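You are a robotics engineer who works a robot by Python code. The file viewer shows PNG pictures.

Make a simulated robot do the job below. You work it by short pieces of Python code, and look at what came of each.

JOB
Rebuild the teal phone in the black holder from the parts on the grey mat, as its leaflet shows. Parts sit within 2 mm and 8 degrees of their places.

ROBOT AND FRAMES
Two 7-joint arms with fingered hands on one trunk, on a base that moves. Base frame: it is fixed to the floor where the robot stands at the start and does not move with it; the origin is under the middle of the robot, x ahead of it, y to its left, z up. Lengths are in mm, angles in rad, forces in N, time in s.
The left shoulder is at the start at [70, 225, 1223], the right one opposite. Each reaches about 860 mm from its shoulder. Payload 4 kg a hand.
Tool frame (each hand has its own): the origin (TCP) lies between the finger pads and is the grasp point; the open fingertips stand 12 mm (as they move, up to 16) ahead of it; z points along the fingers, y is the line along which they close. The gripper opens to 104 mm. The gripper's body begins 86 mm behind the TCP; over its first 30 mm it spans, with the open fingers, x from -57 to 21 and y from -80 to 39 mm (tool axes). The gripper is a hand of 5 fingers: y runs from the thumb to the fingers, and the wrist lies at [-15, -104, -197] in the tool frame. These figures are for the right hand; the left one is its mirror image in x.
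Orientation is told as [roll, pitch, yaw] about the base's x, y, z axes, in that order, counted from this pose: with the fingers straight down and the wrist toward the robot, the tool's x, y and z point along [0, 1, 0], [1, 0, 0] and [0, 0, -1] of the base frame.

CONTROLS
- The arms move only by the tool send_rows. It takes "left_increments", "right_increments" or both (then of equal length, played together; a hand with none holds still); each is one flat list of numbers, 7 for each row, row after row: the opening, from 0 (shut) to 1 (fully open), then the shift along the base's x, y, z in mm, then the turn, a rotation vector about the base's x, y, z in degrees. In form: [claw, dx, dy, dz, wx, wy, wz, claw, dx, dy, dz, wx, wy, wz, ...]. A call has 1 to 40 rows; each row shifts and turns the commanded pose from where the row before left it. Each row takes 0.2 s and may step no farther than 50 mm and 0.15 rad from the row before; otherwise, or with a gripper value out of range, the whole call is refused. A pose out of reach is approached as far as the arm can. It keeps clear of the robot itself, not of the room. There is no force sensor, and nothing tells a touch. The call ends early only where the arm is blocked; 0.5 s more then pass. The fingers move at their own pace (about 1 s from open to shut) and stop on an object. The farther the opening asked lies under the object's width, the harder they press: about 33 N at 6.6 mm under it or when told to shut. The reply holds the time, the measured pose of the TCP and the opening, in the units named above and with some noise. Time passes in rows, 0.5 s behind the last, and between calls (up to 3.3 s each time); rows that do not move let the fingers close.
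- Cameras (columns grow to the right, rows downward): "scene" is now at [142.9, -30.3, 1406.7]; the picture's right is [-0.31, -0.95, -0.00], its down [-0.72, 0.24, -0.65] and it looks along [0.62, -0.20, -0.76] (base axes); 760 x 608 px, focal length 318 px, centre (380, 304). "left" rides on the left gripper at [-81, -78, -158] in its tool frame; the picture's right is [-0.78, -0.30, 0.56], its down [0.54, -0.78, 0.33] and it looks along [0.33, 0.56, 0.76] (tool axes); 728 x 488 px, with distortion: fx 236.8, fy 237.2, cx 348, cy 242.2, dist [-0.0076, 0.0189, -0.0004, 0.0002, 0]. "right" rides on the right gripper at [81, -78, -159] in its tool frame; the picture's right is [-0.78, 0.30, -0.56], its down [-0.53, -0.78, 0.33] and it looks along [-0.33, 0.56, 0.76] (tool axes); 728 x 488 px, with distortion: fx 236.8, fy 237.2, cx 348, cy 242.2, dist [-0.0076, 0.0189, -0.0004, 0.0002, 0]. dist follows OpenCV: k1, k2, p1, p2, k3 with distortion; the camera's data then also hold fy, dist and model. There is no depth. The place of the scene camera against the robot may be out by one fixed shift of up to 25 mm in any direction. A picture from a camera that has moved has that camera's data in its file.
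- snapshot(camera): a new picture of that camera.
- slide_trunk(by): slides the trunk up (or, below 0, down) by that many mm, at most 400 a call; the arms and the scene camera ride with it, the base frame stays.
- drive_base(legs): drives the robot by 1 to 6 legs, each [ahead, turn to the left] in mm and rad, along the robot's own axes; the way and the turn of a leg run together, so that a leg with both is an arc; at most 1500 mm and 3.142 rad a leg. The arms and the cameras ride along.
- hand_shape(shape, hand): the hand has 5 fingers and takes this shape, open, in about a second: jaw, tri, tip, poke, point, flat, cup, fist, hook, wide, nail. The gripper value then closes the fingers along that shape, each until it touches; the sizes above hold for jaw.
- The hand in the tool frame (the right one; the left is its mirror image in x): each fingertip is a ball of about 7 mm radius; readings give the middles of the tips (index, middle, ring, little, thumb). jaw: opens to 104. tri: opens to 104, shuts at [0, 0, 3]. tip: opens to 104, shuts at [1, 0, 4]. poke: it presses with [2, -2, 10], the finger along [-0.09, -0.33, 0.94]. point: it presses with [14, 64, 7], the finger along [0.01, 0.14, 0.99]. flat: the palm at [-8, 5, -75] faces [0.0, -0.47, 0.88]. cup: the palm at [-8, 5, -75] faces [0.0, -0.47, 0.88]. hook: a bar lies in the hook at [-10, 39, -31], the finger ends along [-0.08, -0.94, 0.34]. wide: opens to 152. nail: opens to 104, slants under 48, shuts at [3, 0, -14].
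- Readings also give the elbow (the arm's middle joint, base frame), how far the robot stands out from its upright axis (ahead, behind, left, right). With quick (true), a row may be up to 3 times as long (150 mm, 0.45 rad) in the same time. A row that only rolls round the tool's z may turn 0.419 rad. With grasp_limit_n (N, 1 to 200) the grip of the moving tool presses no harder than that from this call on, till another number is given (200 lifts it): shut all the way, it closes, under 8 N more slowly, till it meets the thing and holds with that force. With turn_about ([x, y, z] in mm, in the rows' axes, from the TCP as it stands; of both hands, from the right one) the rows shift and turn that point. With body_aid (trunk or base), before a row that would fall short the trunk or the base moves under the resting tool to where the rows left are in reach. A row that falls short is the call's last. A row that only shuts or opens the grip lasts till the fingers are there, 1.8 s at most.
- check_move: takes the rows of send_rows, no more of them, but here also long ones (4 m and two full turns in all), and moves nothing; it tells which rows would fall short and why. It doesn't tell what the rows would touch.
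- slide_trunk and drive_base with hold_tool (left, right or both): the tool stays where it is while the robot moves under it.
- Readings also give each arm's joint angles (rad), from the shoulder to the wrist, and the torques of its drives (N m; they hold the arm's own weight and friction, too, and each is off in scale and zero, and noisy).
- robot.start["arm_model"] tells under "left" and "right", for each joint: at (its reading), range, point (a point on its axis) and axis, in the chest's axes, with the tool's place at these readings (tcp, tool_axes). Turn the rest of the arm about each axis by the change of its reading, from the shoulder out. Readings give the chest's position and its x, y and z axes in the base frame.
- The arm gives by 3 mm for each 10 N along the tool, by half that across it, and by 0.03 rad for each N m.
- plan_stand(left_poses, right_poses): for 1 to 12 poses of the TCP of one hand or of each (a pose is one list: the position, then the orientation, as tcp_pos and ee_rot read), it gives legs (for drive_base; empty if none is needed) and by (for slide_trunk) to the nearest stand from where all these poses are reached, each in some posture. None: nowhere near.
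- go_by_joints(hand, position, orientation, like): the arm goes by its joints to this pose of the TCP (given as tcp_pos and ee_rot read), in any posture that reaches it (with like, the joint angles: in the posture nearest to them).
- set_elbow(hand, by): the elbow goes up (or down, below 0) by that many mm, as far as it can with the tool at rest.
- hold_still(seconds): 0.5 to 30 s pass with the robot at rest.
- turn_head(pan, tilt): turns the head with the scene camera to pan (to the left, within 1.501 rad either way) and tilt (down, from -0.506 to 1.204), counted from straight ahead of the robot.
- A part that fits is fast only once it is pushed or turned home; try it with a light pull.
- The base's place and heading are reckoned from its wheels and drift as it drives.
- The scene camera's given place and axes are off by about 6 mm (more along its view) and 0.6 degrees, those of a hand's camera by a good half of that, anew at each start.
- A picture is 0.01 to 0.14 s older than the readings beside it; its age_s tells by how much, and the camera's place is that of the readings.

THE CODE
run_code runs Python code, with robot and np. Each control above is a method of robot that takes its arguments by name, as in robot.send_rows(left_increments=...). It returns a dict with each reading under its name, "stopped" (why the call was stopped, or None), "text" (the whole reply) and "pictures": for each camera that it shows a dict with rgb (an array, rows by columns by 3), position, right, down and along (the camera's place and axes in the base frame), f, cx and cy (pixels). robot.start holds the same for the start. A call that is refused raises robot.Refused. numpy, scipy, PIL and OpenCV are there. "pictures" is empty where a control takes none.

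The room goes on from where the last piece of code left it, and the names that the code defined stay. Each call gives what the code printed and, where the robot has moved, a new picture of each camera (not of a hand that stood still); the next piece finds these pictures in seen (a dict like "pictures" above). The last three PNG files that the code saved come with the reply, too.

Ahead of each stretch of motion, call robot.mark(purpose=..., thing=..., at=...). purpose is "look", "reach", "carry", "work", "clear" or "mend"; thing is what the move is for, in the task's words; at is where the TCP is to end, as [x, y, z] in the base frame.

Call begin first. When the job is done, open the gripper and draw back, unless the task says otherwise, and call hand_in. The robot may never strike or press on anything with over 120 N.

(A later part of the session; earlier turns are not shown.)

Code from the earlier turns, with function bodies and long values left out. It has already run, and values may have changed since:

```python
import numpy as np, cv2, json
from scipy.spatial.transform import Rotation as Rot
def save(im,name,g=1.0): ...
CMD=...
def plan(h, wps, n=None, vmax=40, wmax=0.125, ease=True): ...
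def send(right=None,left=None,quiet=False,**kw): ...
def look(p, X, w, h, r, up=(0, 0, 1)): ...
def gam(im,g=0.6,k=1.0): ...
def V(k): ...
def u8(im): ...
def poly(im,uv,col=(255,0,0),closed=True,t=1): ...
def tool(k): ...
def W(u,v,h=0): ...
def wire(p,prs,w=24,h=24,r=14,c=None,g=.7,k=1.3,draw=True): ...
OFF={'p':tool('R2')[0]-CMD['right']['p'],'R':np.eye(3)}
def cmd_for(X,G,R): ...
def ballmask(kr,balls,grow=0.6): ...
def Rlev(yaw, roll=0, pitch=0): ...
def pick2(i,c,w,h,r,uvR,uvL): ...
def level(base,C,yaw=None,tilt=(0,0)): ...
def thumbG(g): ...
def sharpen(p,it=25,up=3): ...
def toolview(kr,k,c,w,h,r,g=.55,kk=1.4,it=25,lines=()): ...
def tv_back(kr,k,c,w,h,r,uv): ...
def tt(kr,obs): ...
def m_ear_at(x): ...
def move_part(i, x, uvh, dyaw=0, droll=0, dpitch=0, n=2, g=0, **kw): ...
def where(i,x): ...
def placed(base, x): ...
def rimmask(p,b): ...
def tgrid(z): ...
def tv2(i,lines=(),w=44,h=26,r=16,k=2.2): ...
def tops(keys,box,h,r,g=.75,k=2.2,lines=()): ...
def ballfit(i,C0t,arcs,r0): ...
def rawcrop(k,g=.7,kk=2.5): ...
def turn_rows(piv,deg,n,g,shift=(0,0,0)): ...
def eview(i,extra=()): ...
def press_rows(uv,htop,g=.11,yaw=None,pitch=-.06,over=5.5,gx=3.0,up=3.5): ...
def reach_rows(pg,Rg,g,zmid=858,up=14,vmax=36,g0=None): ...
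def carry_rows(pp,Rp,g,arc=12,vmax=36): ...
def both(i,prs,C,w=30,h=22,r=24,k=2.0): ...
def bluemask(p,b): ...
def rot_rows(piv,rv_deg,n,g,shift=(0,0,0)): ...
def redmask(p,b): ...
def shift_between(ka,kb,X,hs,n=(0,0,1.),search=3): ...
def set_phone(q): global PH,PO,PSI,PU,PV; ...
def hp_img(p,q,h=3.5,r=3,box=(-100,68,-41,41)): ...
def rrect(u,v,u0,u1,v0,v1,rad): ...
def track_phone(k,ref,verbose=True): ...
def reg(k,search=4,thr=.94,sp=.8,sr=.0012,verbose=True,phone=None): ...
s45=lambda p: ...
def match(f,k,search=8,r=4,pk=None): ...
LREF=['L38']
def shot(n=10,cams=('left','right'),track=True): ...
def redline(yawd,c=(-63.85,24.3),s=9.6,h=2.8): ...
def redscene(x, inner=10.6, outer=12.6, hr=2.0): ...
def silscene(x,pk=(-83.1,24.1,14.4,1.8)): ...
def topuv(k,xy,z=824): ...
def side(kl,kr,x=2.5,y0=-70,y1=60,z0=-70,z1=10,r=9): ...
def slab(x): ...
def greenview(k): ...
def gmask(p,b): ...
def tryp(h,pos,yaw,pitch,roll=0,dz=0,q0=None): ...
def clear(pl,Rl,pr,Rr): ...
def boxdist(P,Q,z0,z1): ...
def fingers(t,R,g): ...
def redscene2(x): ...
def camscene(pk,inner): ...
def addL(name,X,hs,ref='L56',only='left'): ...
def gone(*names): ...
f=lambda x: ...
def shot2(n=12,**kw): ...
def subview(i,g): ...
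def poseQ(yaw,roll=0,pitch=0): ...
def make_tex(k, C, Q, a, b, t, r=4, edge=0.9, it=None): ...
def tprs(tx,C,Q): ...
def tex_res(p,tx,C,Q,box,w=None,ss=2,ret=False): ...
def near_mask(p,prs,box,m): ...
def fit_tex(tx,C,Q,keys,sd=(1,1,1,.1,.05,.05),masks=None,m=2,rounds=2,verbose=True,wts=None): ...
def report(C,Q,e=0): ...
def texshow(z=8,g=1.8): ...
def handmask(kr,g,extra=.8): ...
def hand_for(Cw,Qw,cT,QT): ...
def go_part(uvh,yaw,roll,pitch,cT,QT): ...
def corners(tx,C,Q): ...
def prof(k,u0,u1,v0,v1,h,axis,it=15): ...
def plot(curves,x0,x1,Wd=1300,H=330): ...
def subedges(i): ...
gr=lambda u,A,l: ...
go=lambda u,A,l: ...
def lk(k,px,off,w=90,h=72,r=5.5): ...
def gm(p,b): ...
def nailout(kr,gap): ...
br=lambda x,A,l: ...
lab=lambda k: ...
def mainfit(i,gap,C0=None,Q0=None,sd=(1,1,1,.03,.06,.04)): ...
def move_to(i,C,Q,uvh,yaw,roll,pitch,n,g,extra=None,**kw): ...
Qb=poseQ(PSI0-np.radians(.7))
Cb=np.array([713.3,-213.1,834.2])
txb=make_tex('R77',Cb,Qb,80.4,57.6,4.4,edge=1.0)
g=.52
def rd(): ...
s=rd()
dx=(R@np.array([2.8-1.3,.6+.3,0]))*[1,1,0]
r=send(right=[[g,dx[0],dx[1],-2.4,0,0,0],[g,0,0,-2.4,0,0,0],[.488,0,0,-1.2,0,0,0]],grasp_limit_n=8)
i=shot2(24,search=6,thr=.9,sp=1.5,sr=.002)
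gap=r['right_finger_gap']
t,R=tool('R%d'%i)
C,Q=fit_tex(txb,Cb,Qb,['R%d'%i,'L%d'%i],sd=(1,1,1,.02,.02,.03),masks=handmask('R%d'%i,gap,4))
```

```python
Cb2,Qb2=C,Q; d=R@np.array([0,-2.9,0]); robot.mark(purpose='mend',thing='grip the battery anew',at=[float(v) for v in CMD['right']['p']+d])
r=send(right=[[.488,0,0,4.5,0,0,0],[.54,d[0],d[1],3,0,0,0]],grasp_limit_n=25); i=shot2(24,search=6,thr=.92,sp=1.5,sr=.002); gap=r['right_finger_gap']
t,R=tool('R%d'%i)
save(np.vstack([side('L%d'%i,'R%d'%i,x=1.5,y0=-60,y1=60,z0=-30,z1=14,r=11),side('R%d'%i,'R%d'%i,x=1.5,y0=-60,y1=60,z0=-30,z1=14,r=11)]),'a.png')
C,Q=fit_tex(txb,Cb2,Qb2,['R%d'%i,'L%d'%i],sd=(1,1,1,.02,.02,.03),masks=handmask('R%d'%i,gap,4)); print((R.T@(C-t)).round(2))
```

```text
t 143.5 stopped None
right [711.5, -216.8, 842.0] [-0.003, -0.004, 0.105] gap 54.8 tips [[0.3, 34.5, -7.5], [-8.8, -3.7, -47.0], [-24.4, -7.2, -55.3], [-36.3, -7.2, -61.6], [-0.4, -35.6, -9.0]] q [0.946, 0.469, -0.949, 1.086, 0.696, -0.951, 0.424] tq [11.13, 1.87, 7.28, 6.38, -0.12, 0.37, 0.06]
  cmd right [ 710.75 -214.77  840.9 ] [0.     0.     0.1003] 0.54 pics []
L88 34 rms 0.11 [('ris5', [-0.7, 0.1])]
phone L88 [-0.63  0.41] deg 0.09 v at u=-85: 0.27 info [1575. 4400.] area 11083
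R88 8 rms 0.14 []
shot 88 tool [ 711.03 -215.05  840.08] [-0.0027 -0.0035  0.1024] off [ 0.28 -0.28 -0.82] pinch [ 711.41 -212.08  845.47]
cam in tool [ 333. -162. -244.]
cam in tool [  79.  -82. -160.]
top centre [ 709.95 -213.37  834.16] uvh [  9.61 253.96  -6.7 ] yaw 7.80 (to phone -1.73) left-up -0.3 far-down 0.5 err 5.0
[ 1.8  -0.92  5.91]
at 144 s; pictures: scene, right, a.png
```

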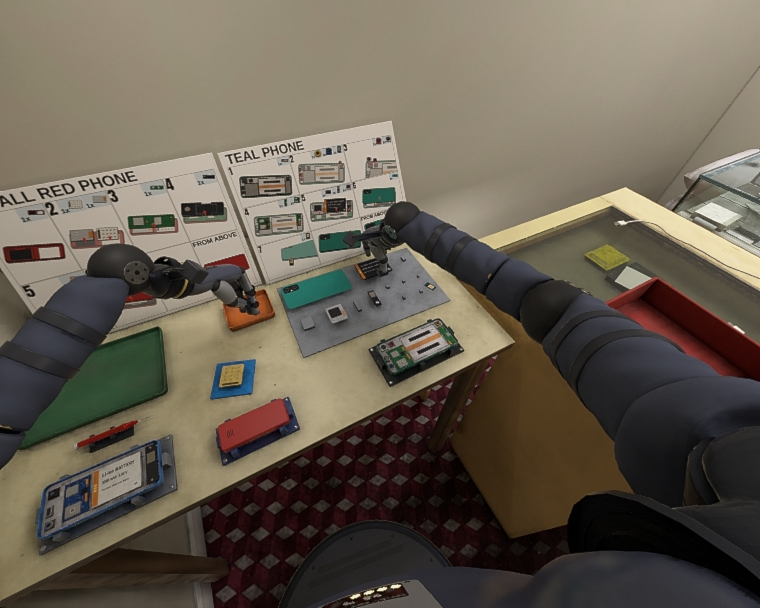

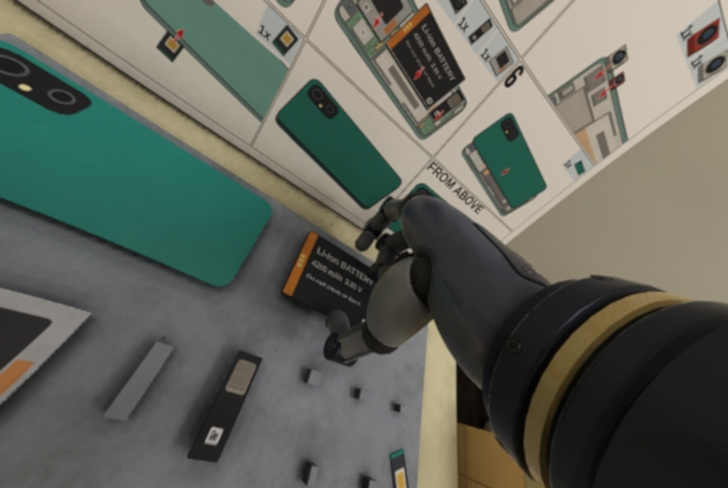

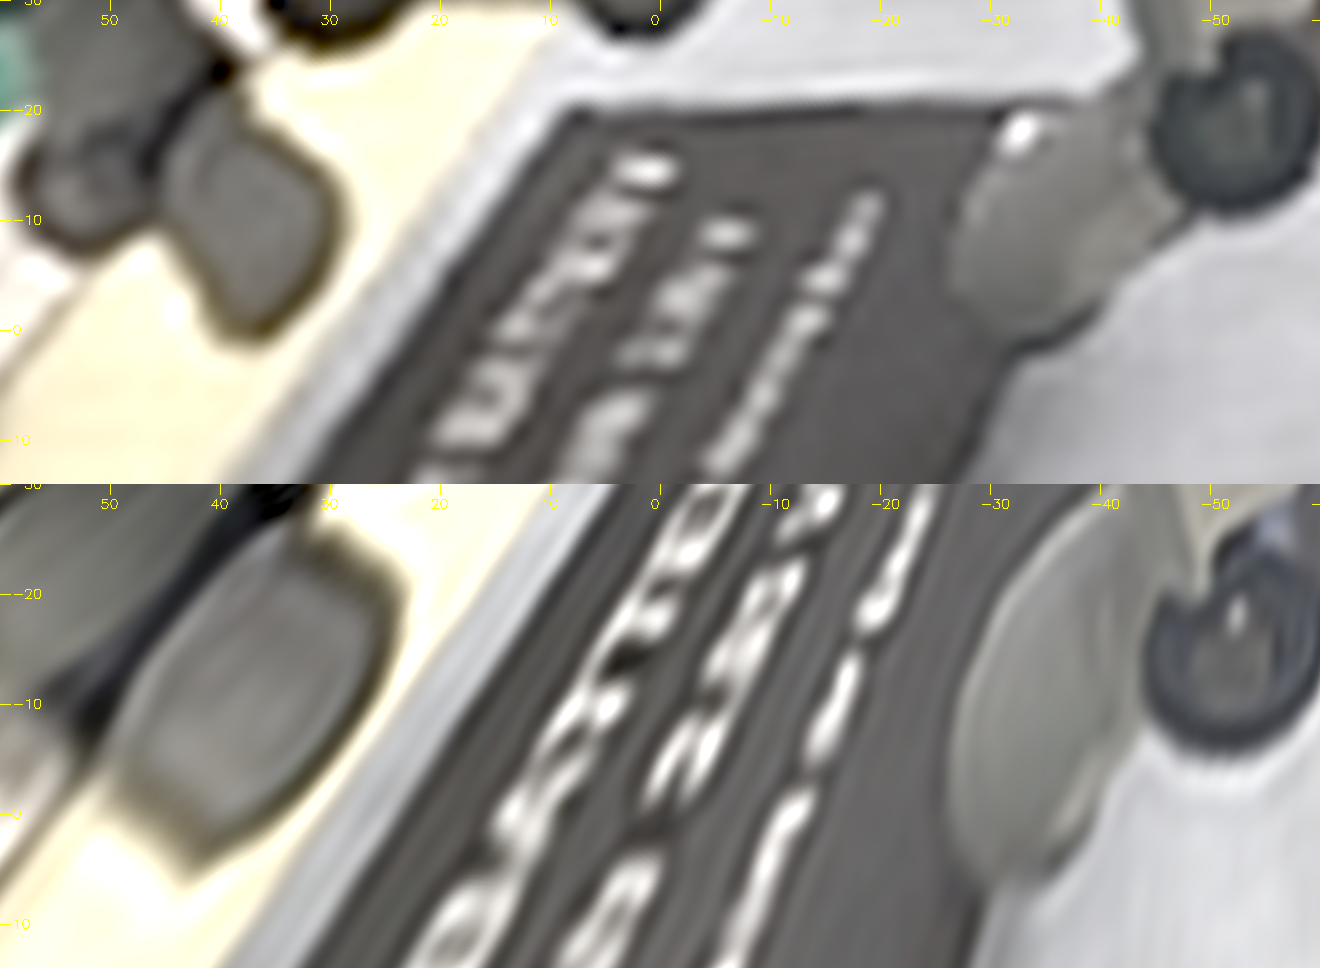

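```python
d=R@np.array([.5,-.35,0]); g=.54
r=send(right=[[g,d[0],d[1],-4,0,0,0],[g,0,0,-4,0,0,0],[g,0,0,-2.6,0,0,0]]); i=shot2(24,search=6,thr=.92,sp=1.5,sr=.002); gap=r['right_finger_gap']
t,R=tool('R%d'%i)
save(np.vstack([side('L%d'%i,'R%d'%i,x=1.5,y0=-60,y1=60,z0=-30,z1=14,r=11),side('R%d'%i,'R%d'%i,x=1.5,y0=-60,y1=60,z0=-30,z1=14,r=11)]),'a.png')
C,Q=fit_tex(txb,C,Q,['R%d'%i,'L%d'%i],sd=(1,1,1,.02,.02,.03),masks=handmask('R%d'%i,gap,4)); print((R.T@(C-t)).round(2))
```

```text
t 144.6 stopped None
right [710.2, -214.5, 830.0] [-0.003, -0.002, 0.105] gap 55.1 tips [[0.3, 34.5, -7.5], [-8.8, -3.7, -47.0], [-24.4, -7.2, -55.3], [-36.3, -7.2, -61.6], [-0.4, -35.6, -9.0]] q [0.935, 0.459, -0.953, 1.063, 0.689, -0.927, 0.419] tq [11.01, 1.96, 7.06, 6.85, -0.28, 0.48, 0.12]
  cmd right [ 710.35 -214.31  830.3 ] [0.     0.     0.1003] 0.54 pics []
L89 34 rms 0.12 [('ris5', [-0.7, 0.1])]
phone L89 [-0.61  0.41] deg 0.1 v at u=-85: 0.26 info [1632. 4396.] area 11252
R89 8 rms 0.17 [('lisl9', [0.2, 0.6])]
shot 89 tool [ 710.54 -213.9   829.01] [-0.0017 -0.0029  0.103 ] off [ 0.18  0.41 -1.29] pinch [ 710.92 -210.94  834.41]
cam in tool [ 332. -162. -255.]
cam in tool [  79.  -82. -160.]
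top centre [ 708.95 -213.47  836.67] uvh [  9.56 252.95  -4.2 ] yaw 7.72 (to phone -1.83) left-up 0.0 far-down -10.2 err 7.4
[ 0.58 -1.51 -7.66]
at 145 s; pictures: scene, right, a.png
```

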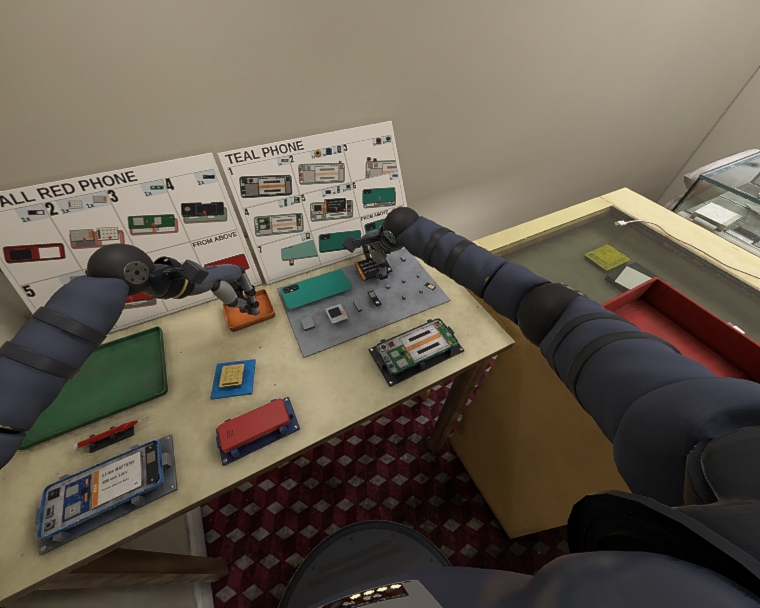

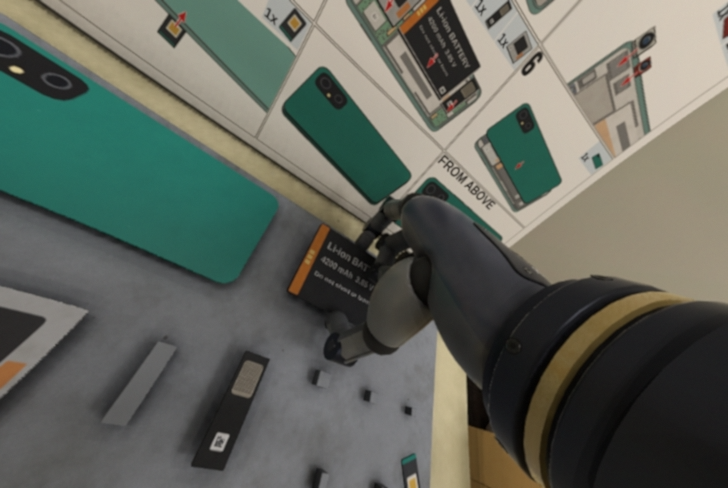

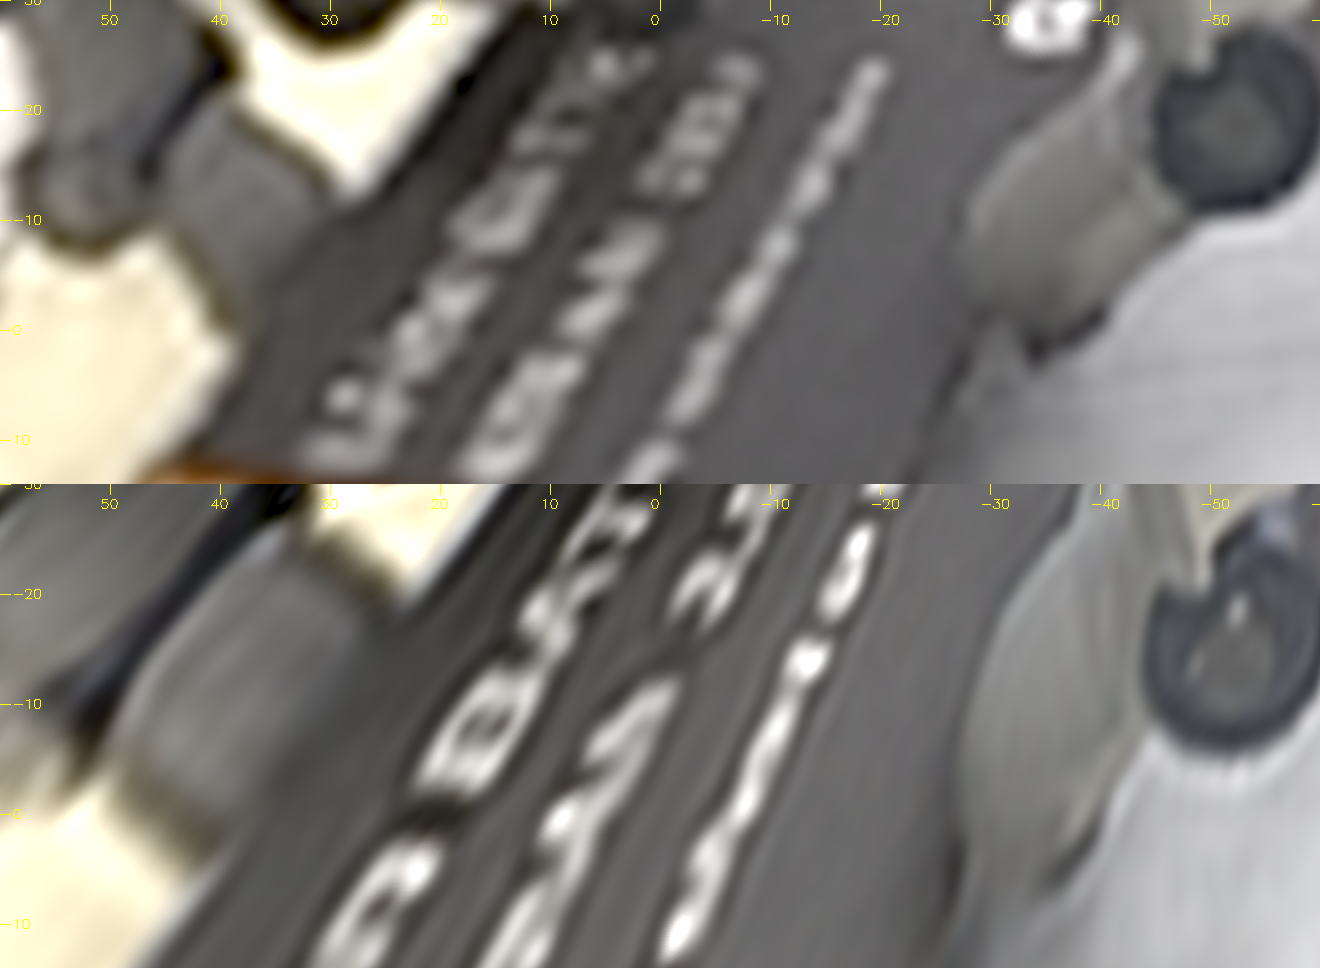

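```python
r=send(right=[[g,0,0,1.5,0,0,0],[g,0,0,2.5,0,0,0],[g,0,0,5,0,0,0],[.6,0,0,9,0,0,0]]); i=shot2(20,search=6,thr=.92,sp=1.5,sr=.002); gap=r['right_finger_gap']
t,R=tool('R%d'%i); Cb3,Qb3=fit_tex(txb,np.array([709.5,-213.4,834.2]),Qb2,['R%d'%i,'L%d'%i],sd=(2,2,1,.03,.05,.05),masks=handmask('R%d'%i,gap,4))
save(np.hstack([wire(sharpen(V(c+str(i)),20 if c=='R' else 6),tprs(txb,Cb3,Qb3),130,100,5,None,.7,1.8) for c in 'RL']),'a.png')
qR=np.array(r['right_joint angles'])
for lean in(-24,-28,-32): tryp('right',(709,-213,836),98,0,lean); tryp('right',W(0,0,10),99.5,0,lean)
```

```text
t 145.8 stopped None
right [711.0, -215.0, 848.9] [-0.003, -0.004, 0.105] gap 62.1 tips [[-0.2, 38.8, -3.4], [-8.8, -3.7, -47.0], [-24.4, -7.2, -55.3], [-36.3, -7.2, -61.6], [-1.0, -38.9, -4.9]] q [0.965, 0.482, -0.974, 1.103, 0.712, -0.96, 0.442] tq [11.17, 1.38, 7.72, 6.16, -0.12, 0.32, -0.05]
  cmd right [ 710.35 -214.31  848.3 ] [0.     0.     0.1003] 0.6 pics []
L90 34 rms 0.12 [('ris5', [-0.8, 0.0])]
phone L90 [-0.62  0.39] deg 0.1 v at u=-85: 0.23 info [1652. 4564.] area 11291
R90 8 rms 0.04 []
shot 90 tool [ 710.9  -213.99  847.69] [-0.0014 -0.0039  0.1023] off [ 0.55  0.32 -0.61] pinch [ 711.28 -211.03  853.09]
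top centre [ 710.14 -213.37  834.15] uvh [  9.68 254.16  -6.71] yaw 7.84 (to phone -1.71) left-up -0.4 far-down 0.6 err 5.3
right (709, -213, 836) 98 0 dz 0 err 0.0 [ 1.08  0.35 -0.85  0.52  1.65 -1.18 -2.02] elbow [ 353. -325. 1085.] wrist [ 658. -326. 1022.]
right [ 457.89425909 -245.99028168  850.86271617] 99.5 0 dz 0 err 0.0 [ 0.29  1.05 -0.56  1.88  1.59 -0.98 -1.52] elbow [ 136. -506. 1061.] wrist [ 410. -360. 1037.]
right (709, -213, 836) 98 0 dz 0 err 0.0 [ 1.02  0.41 -0.85  0.65  1.66 -1.11 -2.01] elbow [ 339. -343. 1071.] wrist [ 645. -327. 1017.]
right [ 457.89425909 -245.99028168  850.86271617] 99.5 0 dz 0 err 0.0 [ 0.24  1.07 -0.54  1.91  1.58 -0.9  -1.57] elbow [ 126. -510. 1065.] wrist [ 397. -362. 1032.]
right (709, -213, 836) 98 0 dz 0 err 0.0 [ 0.96  0.45 -0.83  0.75  1.67 -1.05 -2.02] elbow [ 327. -356. 1061.] wrist [ 633. -329. 1011.]
right [ 457.89425909 -245.99028168  850.86271617] 99.5 0 dz 0 err 0.0 [ 0.19  1.1  -0.54  1.94  1.59 -0.8  -1.62] elbow [ 117. -515. 1070.] wrist [ 385. -364. 1026.]
at 146 s; pictures: scene, right, a.png
```

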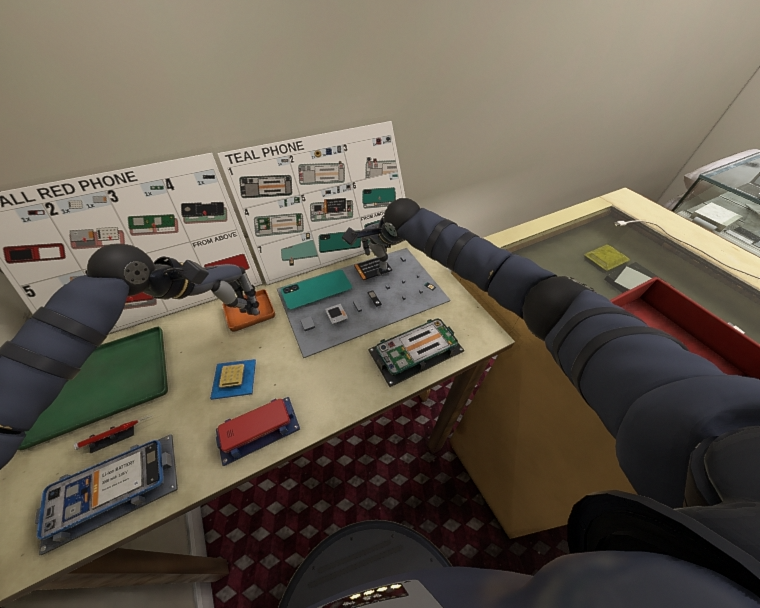

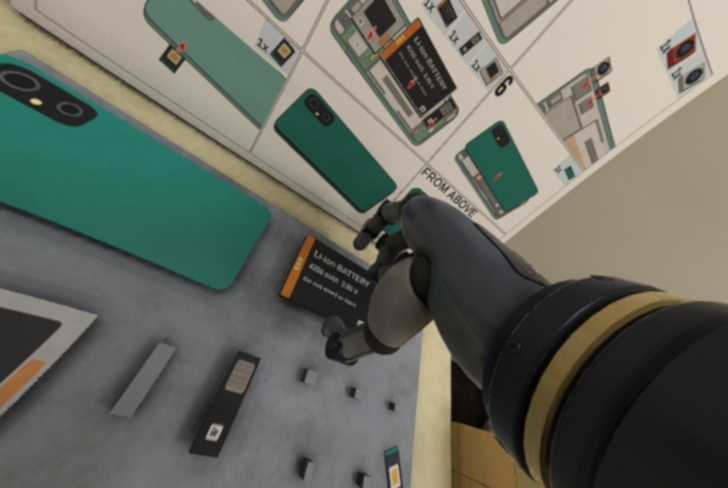

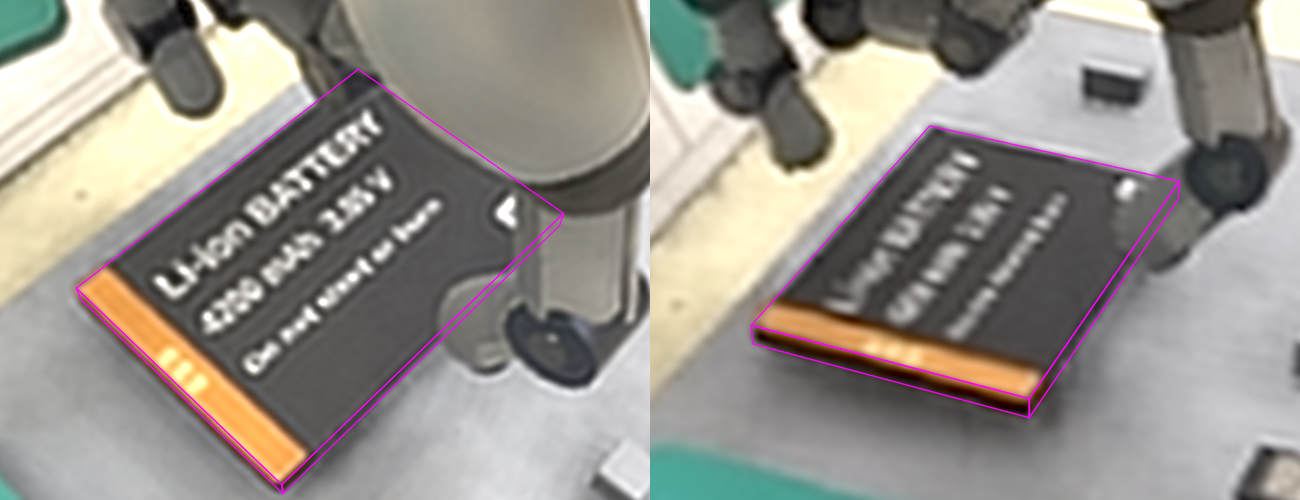

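```python
g=.865; GB=np.array([.8,-.5,3.5]); Rg=Rlev(np.radians(97.8),np.radians(-27),0); OFF['p']=np.array([0,-1.8,-1.0]); pg=cmd_for([710.1,-213.4,847],GB,Rg)
a=CMD['right']['p']; R1=CMD['right']['R']
Rm=Rot.from_euler('y',np.radians(-13)).as_matrix()@Rlev(np.radians(52))
rows=plan('right',[((a+pg)/2*[1,1,0]+[0,0,857],Rm,.78),(pg,Rg,g)],wmax=.145); print(len(rows),(Rg@np.array([-15,-104,-197])+pg).round(),(Rm@np.array([-15,-104,-197])+pg).round())
Rm=Rot.from_euler('y',np.radians(-13)).as_matrix().T@Rlev(np.radians(52)); print((Rm@np.array([-15,-104,-197])+pg).round())
rows=plan('right',[((a+pg)/2*[1,1,0]+[0,0,857],Rm.copy() if (Rm@np.array([-15,-104,-197]))[0]<(Rlev(np.radians(52))@np.array([-15,-104,-197]))[0] else Rot.from_euler('y',np.radians(-13)).as_matrix()@Rlev(np.radians(52)),.78),(pg,Rg,g)],wmax=.145); print(np.round(rows,1))
print(robot.check_move(right_increments=[float(v) for v in np.vstack([rows,[[g,0,0,-12,0,0,0]]]).ravel()])['text'])
```

```text
16 [ 648. -325. 1034.] [ 614. -302. 1032.]
[ 703. -302. 1055.]
[[ 0.6 -0.   0.1  0.9 -0.3 -0.7  2.7]
 [ 0.6 -0.1  0.1  1.2 -0.4 -1.   3.9]
 [ 0.6 -0.1  0.2  1.4 -0.6 -1.3  4.9]
 [ 0.7 -0.1  0.2  1.5 -0.7 -1.6  5.8]
 [ 0.7 -0.1  0.2  1.4 -0.7 -1.7  6.5]
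 [ 0.7 -0.1  0.2  1.2 -0.8 -1.9  7. ]
 [ 0.7 -0.1  0.2  0.8 -0.8 -2.   7.4]
 [ 0.8 -0.1  0.3  0.3 -0.9 -2.   7.6]
 [ 0.8 -0.1  0.3 -0.1 -2.  -2.4  7.2]
 [ 0.8 -0.1  0.2 -0.4 -2.  -2.3  7. ]
 [ 0.8 -0.1  0.2 -0.6 -1.9 -2.2  6.7]
 [ 0.8 -0.1  0.2 -0.8 -1.7 -2.1  6.2]
 [ 0.8 -0.1  0.2 -1.  -1.6 -1.8  5.5]
 [ 0.9 -0.1  0.2 -1.  -1.3 -1.6  4.7]
 [ 0.9 -0.1  0.1 -0.9 -1.  -1.2  3.7]
 [ 0.9 -0.   0.1 -0.7 -0.7 -0.8  2.5]]
every row is in reach
right fingertips at the last pose, as now bent (base frame): [[702.0, -173.0, 843.0], [696.0, -218.0, 886.0], [706.0, -219.0, 900.0], [714.0, -219.0, 911.0], [712.0, -251.0, 844.0]]
at 146 s; pictures: scene
```

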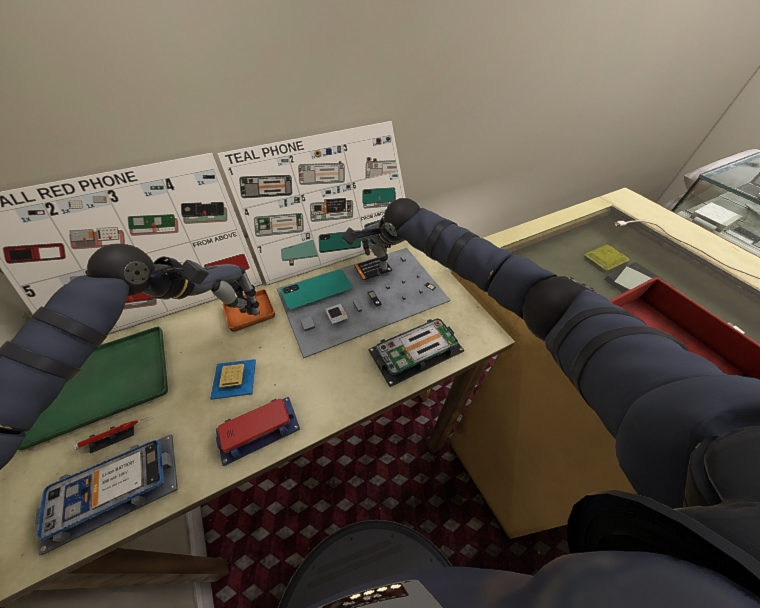

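```python
print(np.round(np.array(rows).reshape(-1,7),2))
print(pg, g, GB, np.round(Rg,3))
print(CMD, OFF)
```

```text
[[ 0.61 -0.03  0.09  0.9  -0.3  -0.71  2.68]
 [ 0.63 -0.05  0.13  1.24 -0.44 -1.04  3.9 ]
 [ 0.65 -0.06  0.17  1.45 -0.56 -1.32  4.95]
 [ 0.67 -0.07  0.19  1.5  -0.66 -1.55  5.82]
 [ 0.69 -0.08  0.22  1.4  -0.74 -1.74  6.52]
 [ 0.72 -0.09  0.24  1.15 -0.8  -1.88  7.04]
 [ 0.75 -0.1   0.25  0.77 -0.84 -1.97  7.39]
 [ 0.78 -0.1   0.25  0.28 -0.86 -2.02  7.57]
 [ 0.79 -0.1   0.25 -0.11 -1.99 -2.38  7.22]
 [ 0.81 -0.1   0.25 -0.36 -1.97 -2.34  7.04]
 [ 0.82 -0.09  0.24 -0.61 -1.88 -2.23  6.71]
 [ 0.83 -0.08  0.22 -0.82 -1.74 -2.06  6.21]
 [ 0.84 -0.08  0.2  -0.97 -1.55 -1.84  5.55]
 [ 0.85 -0.06  0.17 -1.01 -1.32 -1.56  4.71]
 [ 0.86 -0.05  0.13 -0.93 -1.04 -1.23  3.71]
 [ 0.86 -0.03  0.09 -0.71 -0.71 -0.85  2.55]]
[ 709.16408707 -211.22353484  851.48171523] 0.865 [ 0.8 -0.5  3.5] [[-0.883 -0.136  0.45 ]
 [-0.121  0.991  0.062]
 [-0.454  0.    -0.891]]
{'right': {'p': array([ 710.35135401, -214.30715197,  848.3       ]), 'R': array([[-1.00140828e-01,  9.94973273e-01,  8.38183103e-17],
       [ 9.94973273e-01,  1.00140828e-01,  2.82617092e-17],
       [-1.40950898e-17, -1.51835782e-16, -1.00000000e+00]]), 'g': 0.6}, 'left': {'p': array([591.,  75., 903.]), 'R': array([[ 0.52956698,  0.82529435, -0.19608174],
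       [ 0.77997198, -0.56461424, -0.26991567],
       [-0.33347042, -0.00999983, -0.94270753]]), 'g': 0.0}} {'p': array([ 0. , -1.8, -1. ]), 'R': array([[ 9.99990037e-01, -1.97150826e-03, -4.00492027e-03],
       [ 1.97537957e-03,  9.99997585e-01,  9.62912636e-04],
       [ 4.00301221e-03, -9.70814280e-04,  9.99991517e-01]])}
at 146 s; pictures: none, as the robot has not moved
```

```python
robot.mark(purpose='mend', thing='battery', at=[float(x) for x in pg])
r=send(right=rows)
i=shot2(10,search=6,thr=.92,sp=1.5,sr=.002)
print(i, OFF['p'])
print(r['text'][:1500])
```

```text
t 149.3 stopped None
right [709.2, -210.1, 853.2] [-0.468, 0.0, 1.707] gap 88.2 tips [[0.0, 51.9, 4.2], [-8.8, -3.7, -47.0], [-24.4, -7.2, -55.3], [-36.3, -7.2, -61.6], [0.0, -52.3, 3.8]] q [1.037, 0.419, -0.845, 0.686, 1.634, -1.141, -1.95] tq [11.97, 1.51, 4.82, 6.55, 0.58, 0.01, 0.06]
  cmd right [ 709.16 -211.22  851.48] [-0.4712 -0.      1.7069] 0.865 pics []
L91 34 rms 0.12 [('ris5', [-0.8, 0.1])]
phone L91 [-0.69  0.42] deg 0.12 v at u=-85: 0.25 info [1989. 4841.] area 11849
R91 8 rms 0.17 []
shot 91 tool [ 709.08 -212.27  850.68] [-0.4638 -0.0047  1.7078] off [-0.09 -1.04 -0.8 ] pinch [ 704.02 -212.27  854.21]
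91 [-0.08608605 -1.04157684 -0.80370332]
time_s: 149.3
left_tcp_pos: [591.4, 74.0, 903.6]
left_ee_rot: [-0.337, 0.008, -0.597]
left_finger_gap: 0.0
left_shape: jaw
left_fingertips: [[-6.6, -0.8, 3.1], [9.0, 2.0, 3.5], [27.2, 3.3, 0.1], [42.4, 6.4, -11.9], [-0.9, 8.9, -3.1]]
left_joint angles: [0.846, 0.515, -0.848, 1.478, 1.171, -1.103, 0.145]
left_joint torques: [15.08, 2.84, 4.42, 2.75, 0.32, 0.91, 0.05]
left_elbow: [300.0, 376.9, 1036.5]
right_tcp_pos: [709.2, -210.1, 853.2]
right_ee_rot: [-0.468, 0.0, 1.707]
right_finger_gap: 88.2
right_shape: nail
right_fingertips: [[0.0, 51.9, 4.2], [-8.8, -3.7, -47.0], [-24.4, -7.2, -55.3], [-36.3, -7.2, -61.6], [0.0, -52.3, 3.8]]
right_joint angles: [1.037, 0.419, -0.845, 0.686, 1.634, -1.141, -1.95]
right_joint torques: [11.97, 1.51, 4.82, 6.55, 0.58, 0.01, 0.06]
right_elbow: [344.2, -345.8, 1079.5]
right joints allow a turn about the tool's z of: [0.873, -0.349]
trunk travel left (down, up): [-718.0, 222.0]
robot x, y, heading: [2.0, -1.6, -0.003]
stands out: [740.0, 270.0, 456.0, 421.0]
chest position: [1.1, 0.5, 1221.5]
chest axes: [[1.0, 0.0, -0.0003], [0.0, 1.0, -0.0001], [0.0003, 0.0001, 1.0]]
head pan, tilt: [-0.314, 0.866]
at 149 s; pictures: scene, right
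```

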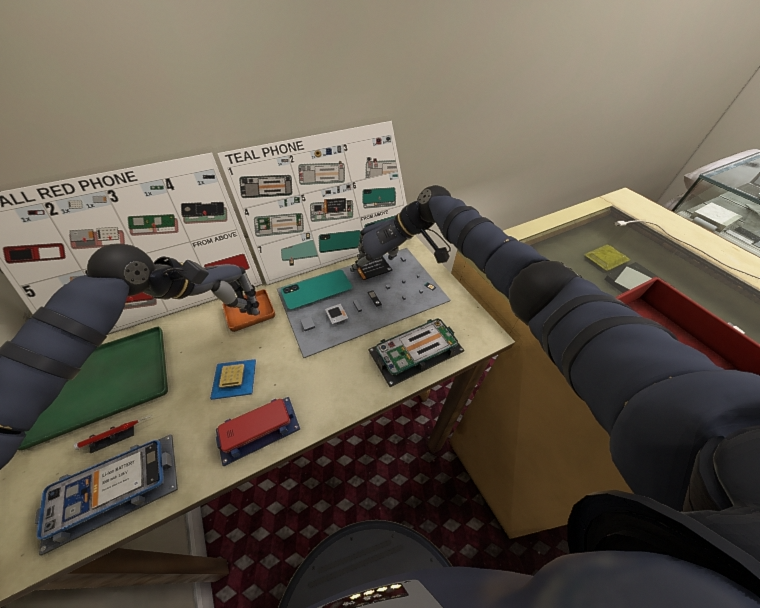

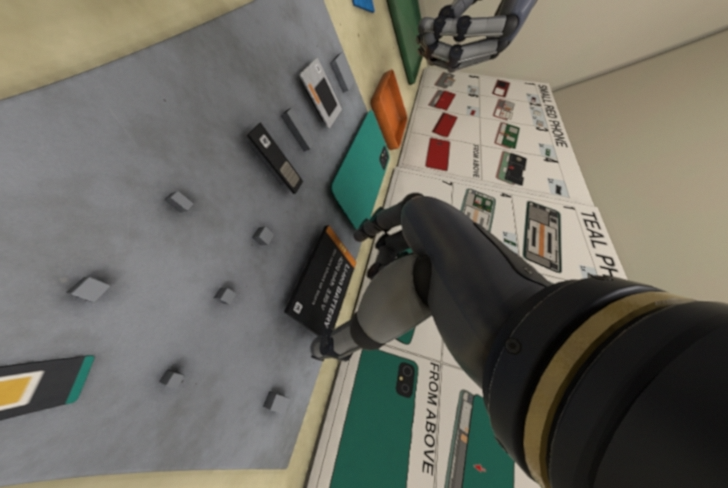

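```python
import inspect
print(Cb3, txb.keys() if hasattr(txb,'keys') else type(txb))
Qb=poseQ(7.84) 
print(np.round(Qb,3))
pT,RT=tool('R91')
for nm,G in (('index',(0,51.9,4.2)),('thumb',(0,-52.3,3.8))):
    X=pT+RT@np.array(G); print(nm,np.round(X,1), np.round(Qb.T@(X-Cb3),2))
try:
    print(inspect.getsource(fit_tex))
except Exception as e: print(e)
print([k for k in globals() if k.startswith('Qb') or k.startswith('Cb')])
```

```text
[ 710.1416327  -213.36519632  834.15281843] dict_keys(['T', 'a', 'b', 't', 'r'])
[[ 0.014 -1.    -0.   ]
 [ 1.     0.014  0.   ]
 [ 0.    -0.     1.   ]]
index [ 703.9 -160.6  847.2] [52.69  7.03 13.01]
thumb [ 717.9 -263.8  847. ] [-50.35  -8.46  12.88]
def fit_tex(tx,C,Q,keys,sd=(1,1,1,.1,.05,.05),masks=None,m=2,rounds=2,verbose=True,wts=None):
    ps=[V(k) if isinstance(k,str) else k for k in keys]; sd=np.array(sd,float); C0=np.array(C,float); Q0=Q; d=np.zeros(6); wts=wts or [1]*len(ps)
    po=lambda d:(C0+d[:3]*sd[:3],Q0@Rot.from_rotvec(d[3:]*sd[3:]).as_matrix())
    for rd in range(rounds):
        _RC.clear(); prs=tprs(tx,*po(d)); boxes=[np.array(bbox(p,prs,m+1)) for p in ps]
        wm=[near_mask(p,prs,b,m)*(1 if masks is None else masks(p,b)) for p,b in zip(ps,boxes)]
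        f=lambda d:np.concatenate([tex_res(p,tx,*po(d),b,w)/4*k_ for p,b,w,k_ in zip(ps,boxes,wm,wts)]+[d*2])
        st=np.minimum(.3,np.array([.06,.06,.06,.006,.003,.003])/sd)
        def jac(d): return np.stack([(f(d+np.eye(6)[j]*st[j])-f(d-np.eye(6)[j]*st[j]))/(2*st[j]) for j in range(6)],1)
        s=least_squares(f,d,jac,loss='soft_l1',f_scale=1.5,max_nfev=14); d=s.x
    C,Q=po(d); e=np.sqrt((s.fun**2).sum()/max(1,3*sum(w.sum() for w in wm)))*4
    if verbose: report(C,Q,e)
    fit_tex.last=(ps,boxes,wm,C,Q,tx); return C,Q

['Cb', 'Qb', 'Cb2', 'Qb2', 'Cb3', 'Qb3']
at 149 s; pictures: none, as the robot has not moved
```

```python
def upmask(kr,gapc,extra=1.):
    a=np.linspace(0,1,5)[:,None]; L=[]; h=gapc/2
    for P,Qq,r in(([0,h,4],[0,h+4,-20],7.5),([0,h+4,-20],[0,h+2,-45],9),([0,-h,4],[0,-h-3,-22],9),([0,-h-3,-22],[0,-h+10,-55],11)):
        L+=[(*c,r+extra) for c in np.array(P)*(1-a)+np.array(Qq)*a]
    L+=[(0,15,-85,25),(-15,15,-85,25),(0,-30,-65,22),(-15,0,-50,18)]
    return ballmask(kr,L)
Cb4,Qb4=fit_tex(txb,Cb3,Qb3,['L91','R91'],sd=(1.5,1.5,.5,.03,.02,.02),masks=upmask('R91',104.2))
pT,RT=tool('R91')
def circ(p,X,r):
    d=X-p['position']; d/=np.linalg.norm(d); e1=np.cross(d,[0,0,1.]); e1/=np.linalg.norm(e1); e2=np.cross(d,e1); a=np.linspace(0,2*np.pi,24)[:,None]
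    return X+r*(np.cos(a)*e1+np.sin(a)*e2)
def ballview(k,kr,tips,prs=(),c=None,w=130,h=70,r=7,rad=7):
    p=sharpen(V(k),20 if k[0]=='R' else 5); t,R=tool(kr); Xs=[t+R@np.array(G) for G in tips]
    im,to,_=look(p,np.mean(Xs,0) if c is None else c,w,h,r); im=u8(gam(np.clip(im,0,255),.6,1.6))
    for X in Xs: poly(im,to(circ(p,X,rad)),(0,255,255))
    for pr in prs: poly(im,to(pr[1]),(255,0,255))
    return im
tips=[(0,51.9,4.2),(0,-52.3,3.8)]
for nm,G in zip(('index','thumb'),tips):
    X=pT+RT@np.array(G); print(nm,np.round(X,1), np.round(Qb4.T@(X-Cb4),2))
save(np.hstack([ballview('R91','R91',tips,tprs(txb,Cb4,Qb4),w=110,h=110,r=6),ballview('L91','R91',tips,tprs(txb,Cb4,Qb4),w=110,h=110,r=6)]),'a.png')
```

```text
top centre [ 710.11 -213.36  833.81] uvh [  9.79 254.1   -7.05] yaw 8.16 (to phone -1.41) left-up 0.1 far-down 0.6 err 6.2
index [ 703.9 -160.6  847.2] [ 1.15 53.14 13.32]
thumb [ 717.9 -263.8  847. ] [  0.41 -51.05  13.27]
at 149 s; pictures: a.png
```

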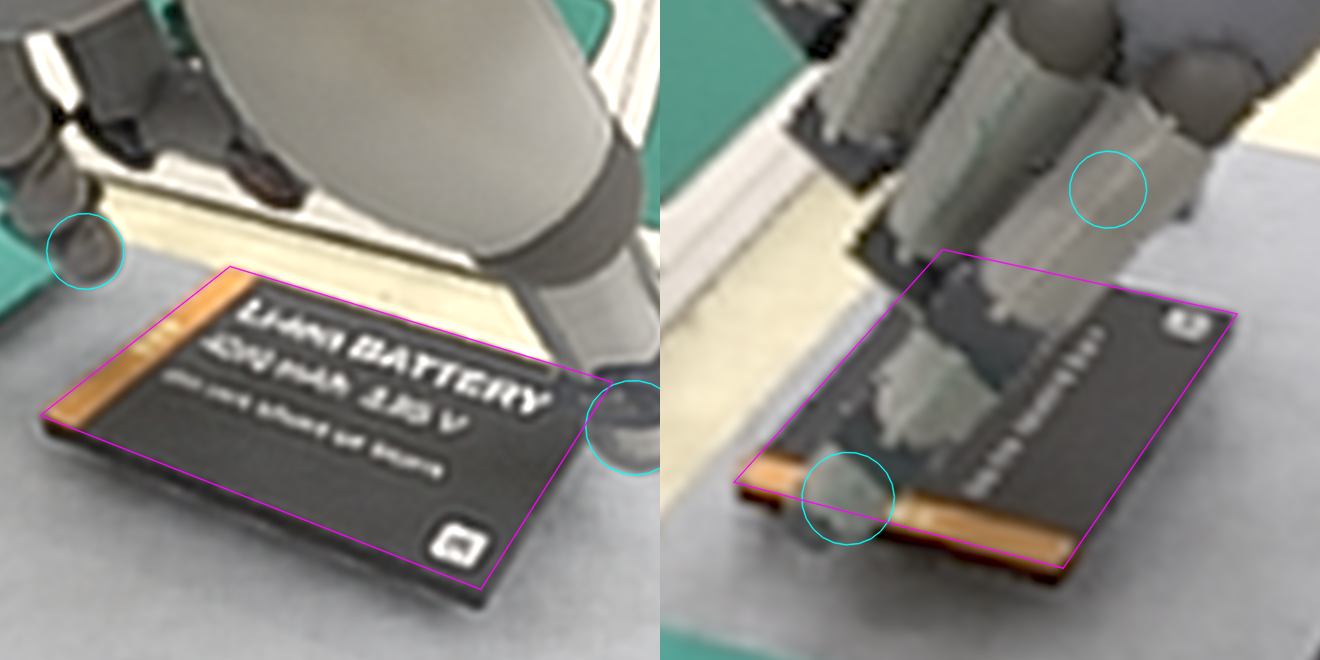

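```python
Cb4=(Cb4+Cb3)/2; Qb4=poseQ(np.radians(8.0))
GB=np.array([0,-0.2,4.0]); pT,RT=tool('R91')
tgt=Cb4+Qb4@np.array([0,-0.6,1.6]); d=tgt-(pT+RT@GB); print(d)
p1=CMD['right']['p']+d
robot.mark(purpose='reach', thing='battery', at=[float(x) for x in p1])
r=send(right=plan('right',[(p1,None,.865)],n=4))
i=shot2(10,search=6,thr=.92,sp=1.5,sr=.002)
tips=[tuple(r['right_fingertips'][0]),tuple(r['right_fingertips'][4])]
Cb5,Qb5=fit_tex(txb,Cb4,Qb4,['L%d'%i,'R%d'%i],sd=(1.5,1.5,.5,.03,.02,.02),masks=upmask('R%d'%i,104.2))
pT,RT=tool('R%d'%i)
for nm,G in zip(('index','thumb'),tips):
    X=pT+RT@np.array(G); print(nm,np.round(X,1), np.round(Qb5.T@(X-Cb5),2))
save(np.hstack([ballview('R%d'%i,'R%d'%i,tips,tprs(txb,Cb5,Qb5),w=130,h=110,r=5),ballview('L%d'%i,'R%d'%i,tips,tprs(txb,Cb5,Qb5),w=110,h=110,r=5)]),'a.png')
```

```text
[ -0.66868775  -1.75261114 -11.51636182]
t 150.4 stopped None
right [709.1, -213.2, 839.6] [-0.468, 0.001, 1.707] gap 88.2 tips [[0.0, 51.9, 4.2], [-8.8, -3.7, -47.0], [-24.4, -7.2, -55.3], [-36.3, -7.2, -61.6], [0.0, -52.3, 3.8]] q [1.03, 0.405, -0.836, 0.646, 1.637, -1.134, -1.986] tq [11.3, 2.45, 5.86, 6.6, 0.71, 0.0, 0.0]
  cmd right [ 708.5  -212.98  839.97] [-0.4712 -0.      1.7069] 0.865 pics []
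L92 35 rms 0.11 [('ris5', [-0.7, 0.1])]
phone L92 [-0.65  0.42] deg 0.12 v at u=-85: 0.25 info [1697. 4598.] area 11083
R92 8 rms 0.17 []
shot 92 tool [ 708.28 -214.68  838.38] [-0.463  -0.0036  1.7072] off [-0.21 -1.7  -1.59] pinch [ 703.23 -214.68  841.92]
top centre [ 710.15 -213.33  833.9 ] uvh [  9.73 254.15  -6.96] yaw 8.03 (to phone -1.54) left-up -0.1 far-down 0.1 err 6.8
index [ 703.1 -163.   834.8] [3.000e-02 5.083e+01 1.020e+00]
thumb [ 717.1 -266.2  834.8] [ -0.53 -53.37   0.78]
at 150 s; pictures: scene, right, a.png
```

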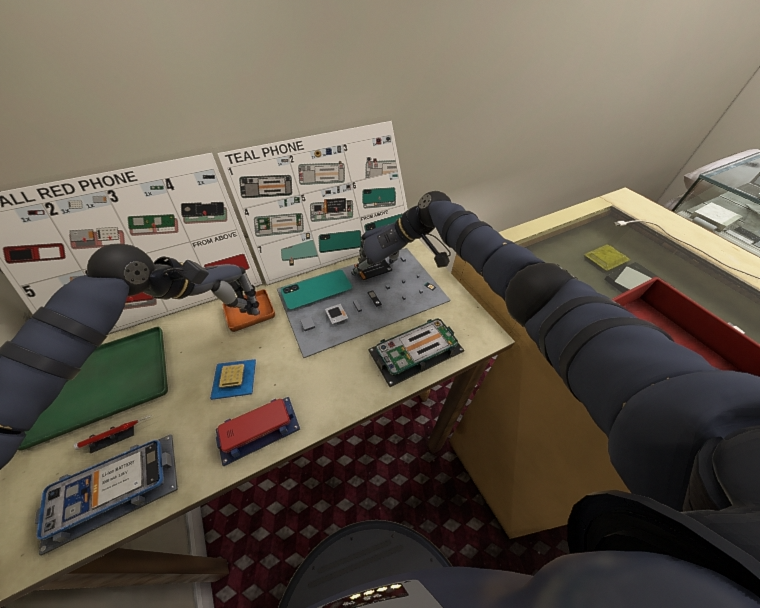

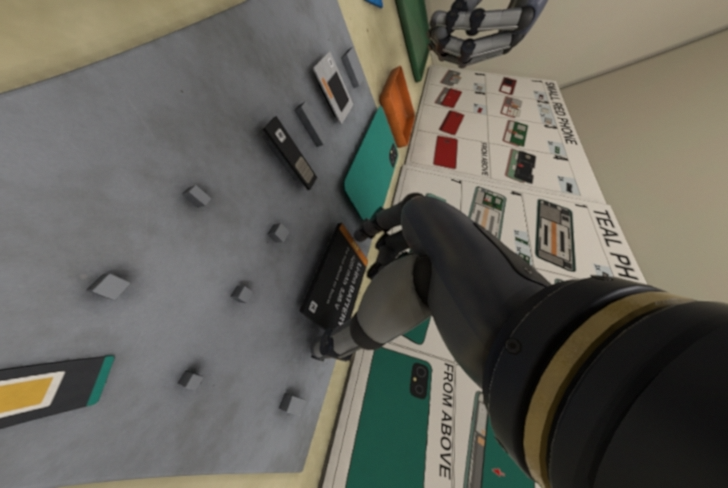

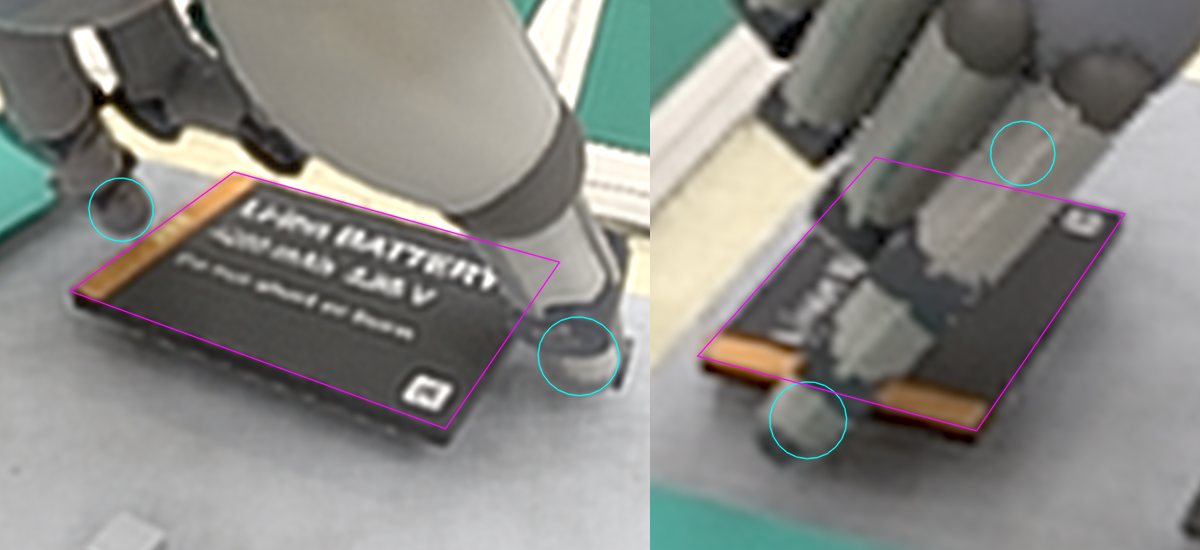

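```python
robot.mark(purpose='reach', thing='battery', at=[float(x) for x in CMD['right']['p']])
rows=[[g_,0,0,0,0,0,0] for g_ in (.83,.795,.76,.725,.695)]
r=send(right=rows,grasp_limit_n=14)
i=shot2(8,search=6,thr=.92,sp=1.5,sr=.002)
tips=[tuple(r['right_fingertips'][0]),tuple(r['right_fingertips'][4])]
Cb6,Qb6=fit_tex(txb,Cb5,Qb5,['L%d'%i,'R%d'%i],sd=(1.5,1.5,1,.03,.05,.05),masks=upmask('R%d'%i,tips[0][1]-tips[1][1]))
pT,RT=tool('R%d'%i)
for nm,G in zip(('index','thumb'),tips):
    X=pT+RT@np.array(G); print(nm,np.round(X,1), np.round(Qb6.T@(X-Cb6),2))
save(np.hstack([ballview('R%d'%i,'R%d'%i,tips,tprs(txb,Cb6,Qb6),w=130,h=110,r=5),ballview('L%d'%i,'R%d'%i,tips,tprs(txb,Cb6,Qb6),w=110,h=110,r=5)]),'a.png')
```

```text
t 152.1 stopped None
right [709.1, -213.5, 839.5] [-0.468, 0.001, 1.707] gap 83.2 tips [[0.0, 44.8, 5.0], [-8.9, -3.8, -56.9], [-24.6, -7.0, -63.4], [-35.6, -6.5, -69.3], [-0.2, -46.1, 3.8]] q [1.03, 0.405, -0.836, 0.646, 1.637, -1.136, -1.986] tq [11.75, 1.75, 5.49, 7.4, 0.75, 0.02, 0.09]
  cmd right [ 708.5  -212.98  839.97] [-0.4712 -0.      1.7069] 0.695 pics []
L93 35 rms 0.1 [('ris5', [-0.5, 0.1])]
phone L93 [-0.66  0.42] deg 0.11 v at u=-85: 0.25 info [1807. 4721.] area 11332
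R93 8 rms 0.17 []
shot 93 tool [ 708.27 -215.45  838.36] [-0.4626 -0.0027  1.707 ] off [-0.23 -2.48 -1.6 ] pinch [ 703.22 -215.45  841.9 ]
top centre [ 709.69 -214.13  834.05] uvh [ 10.44 253.57  -6.81] yaw 7.93 (to phone -1.63) left-up -0.2 far-down 0.1 err 6.3
index [ 704.4 -170.8  834. ] [ 0.73 43.69  0.08]
thumb [ 716.4 -260.9  834.9] [  0.18 -47.22   0.75]
at 152 s; pictures: scene, right, a.png
```

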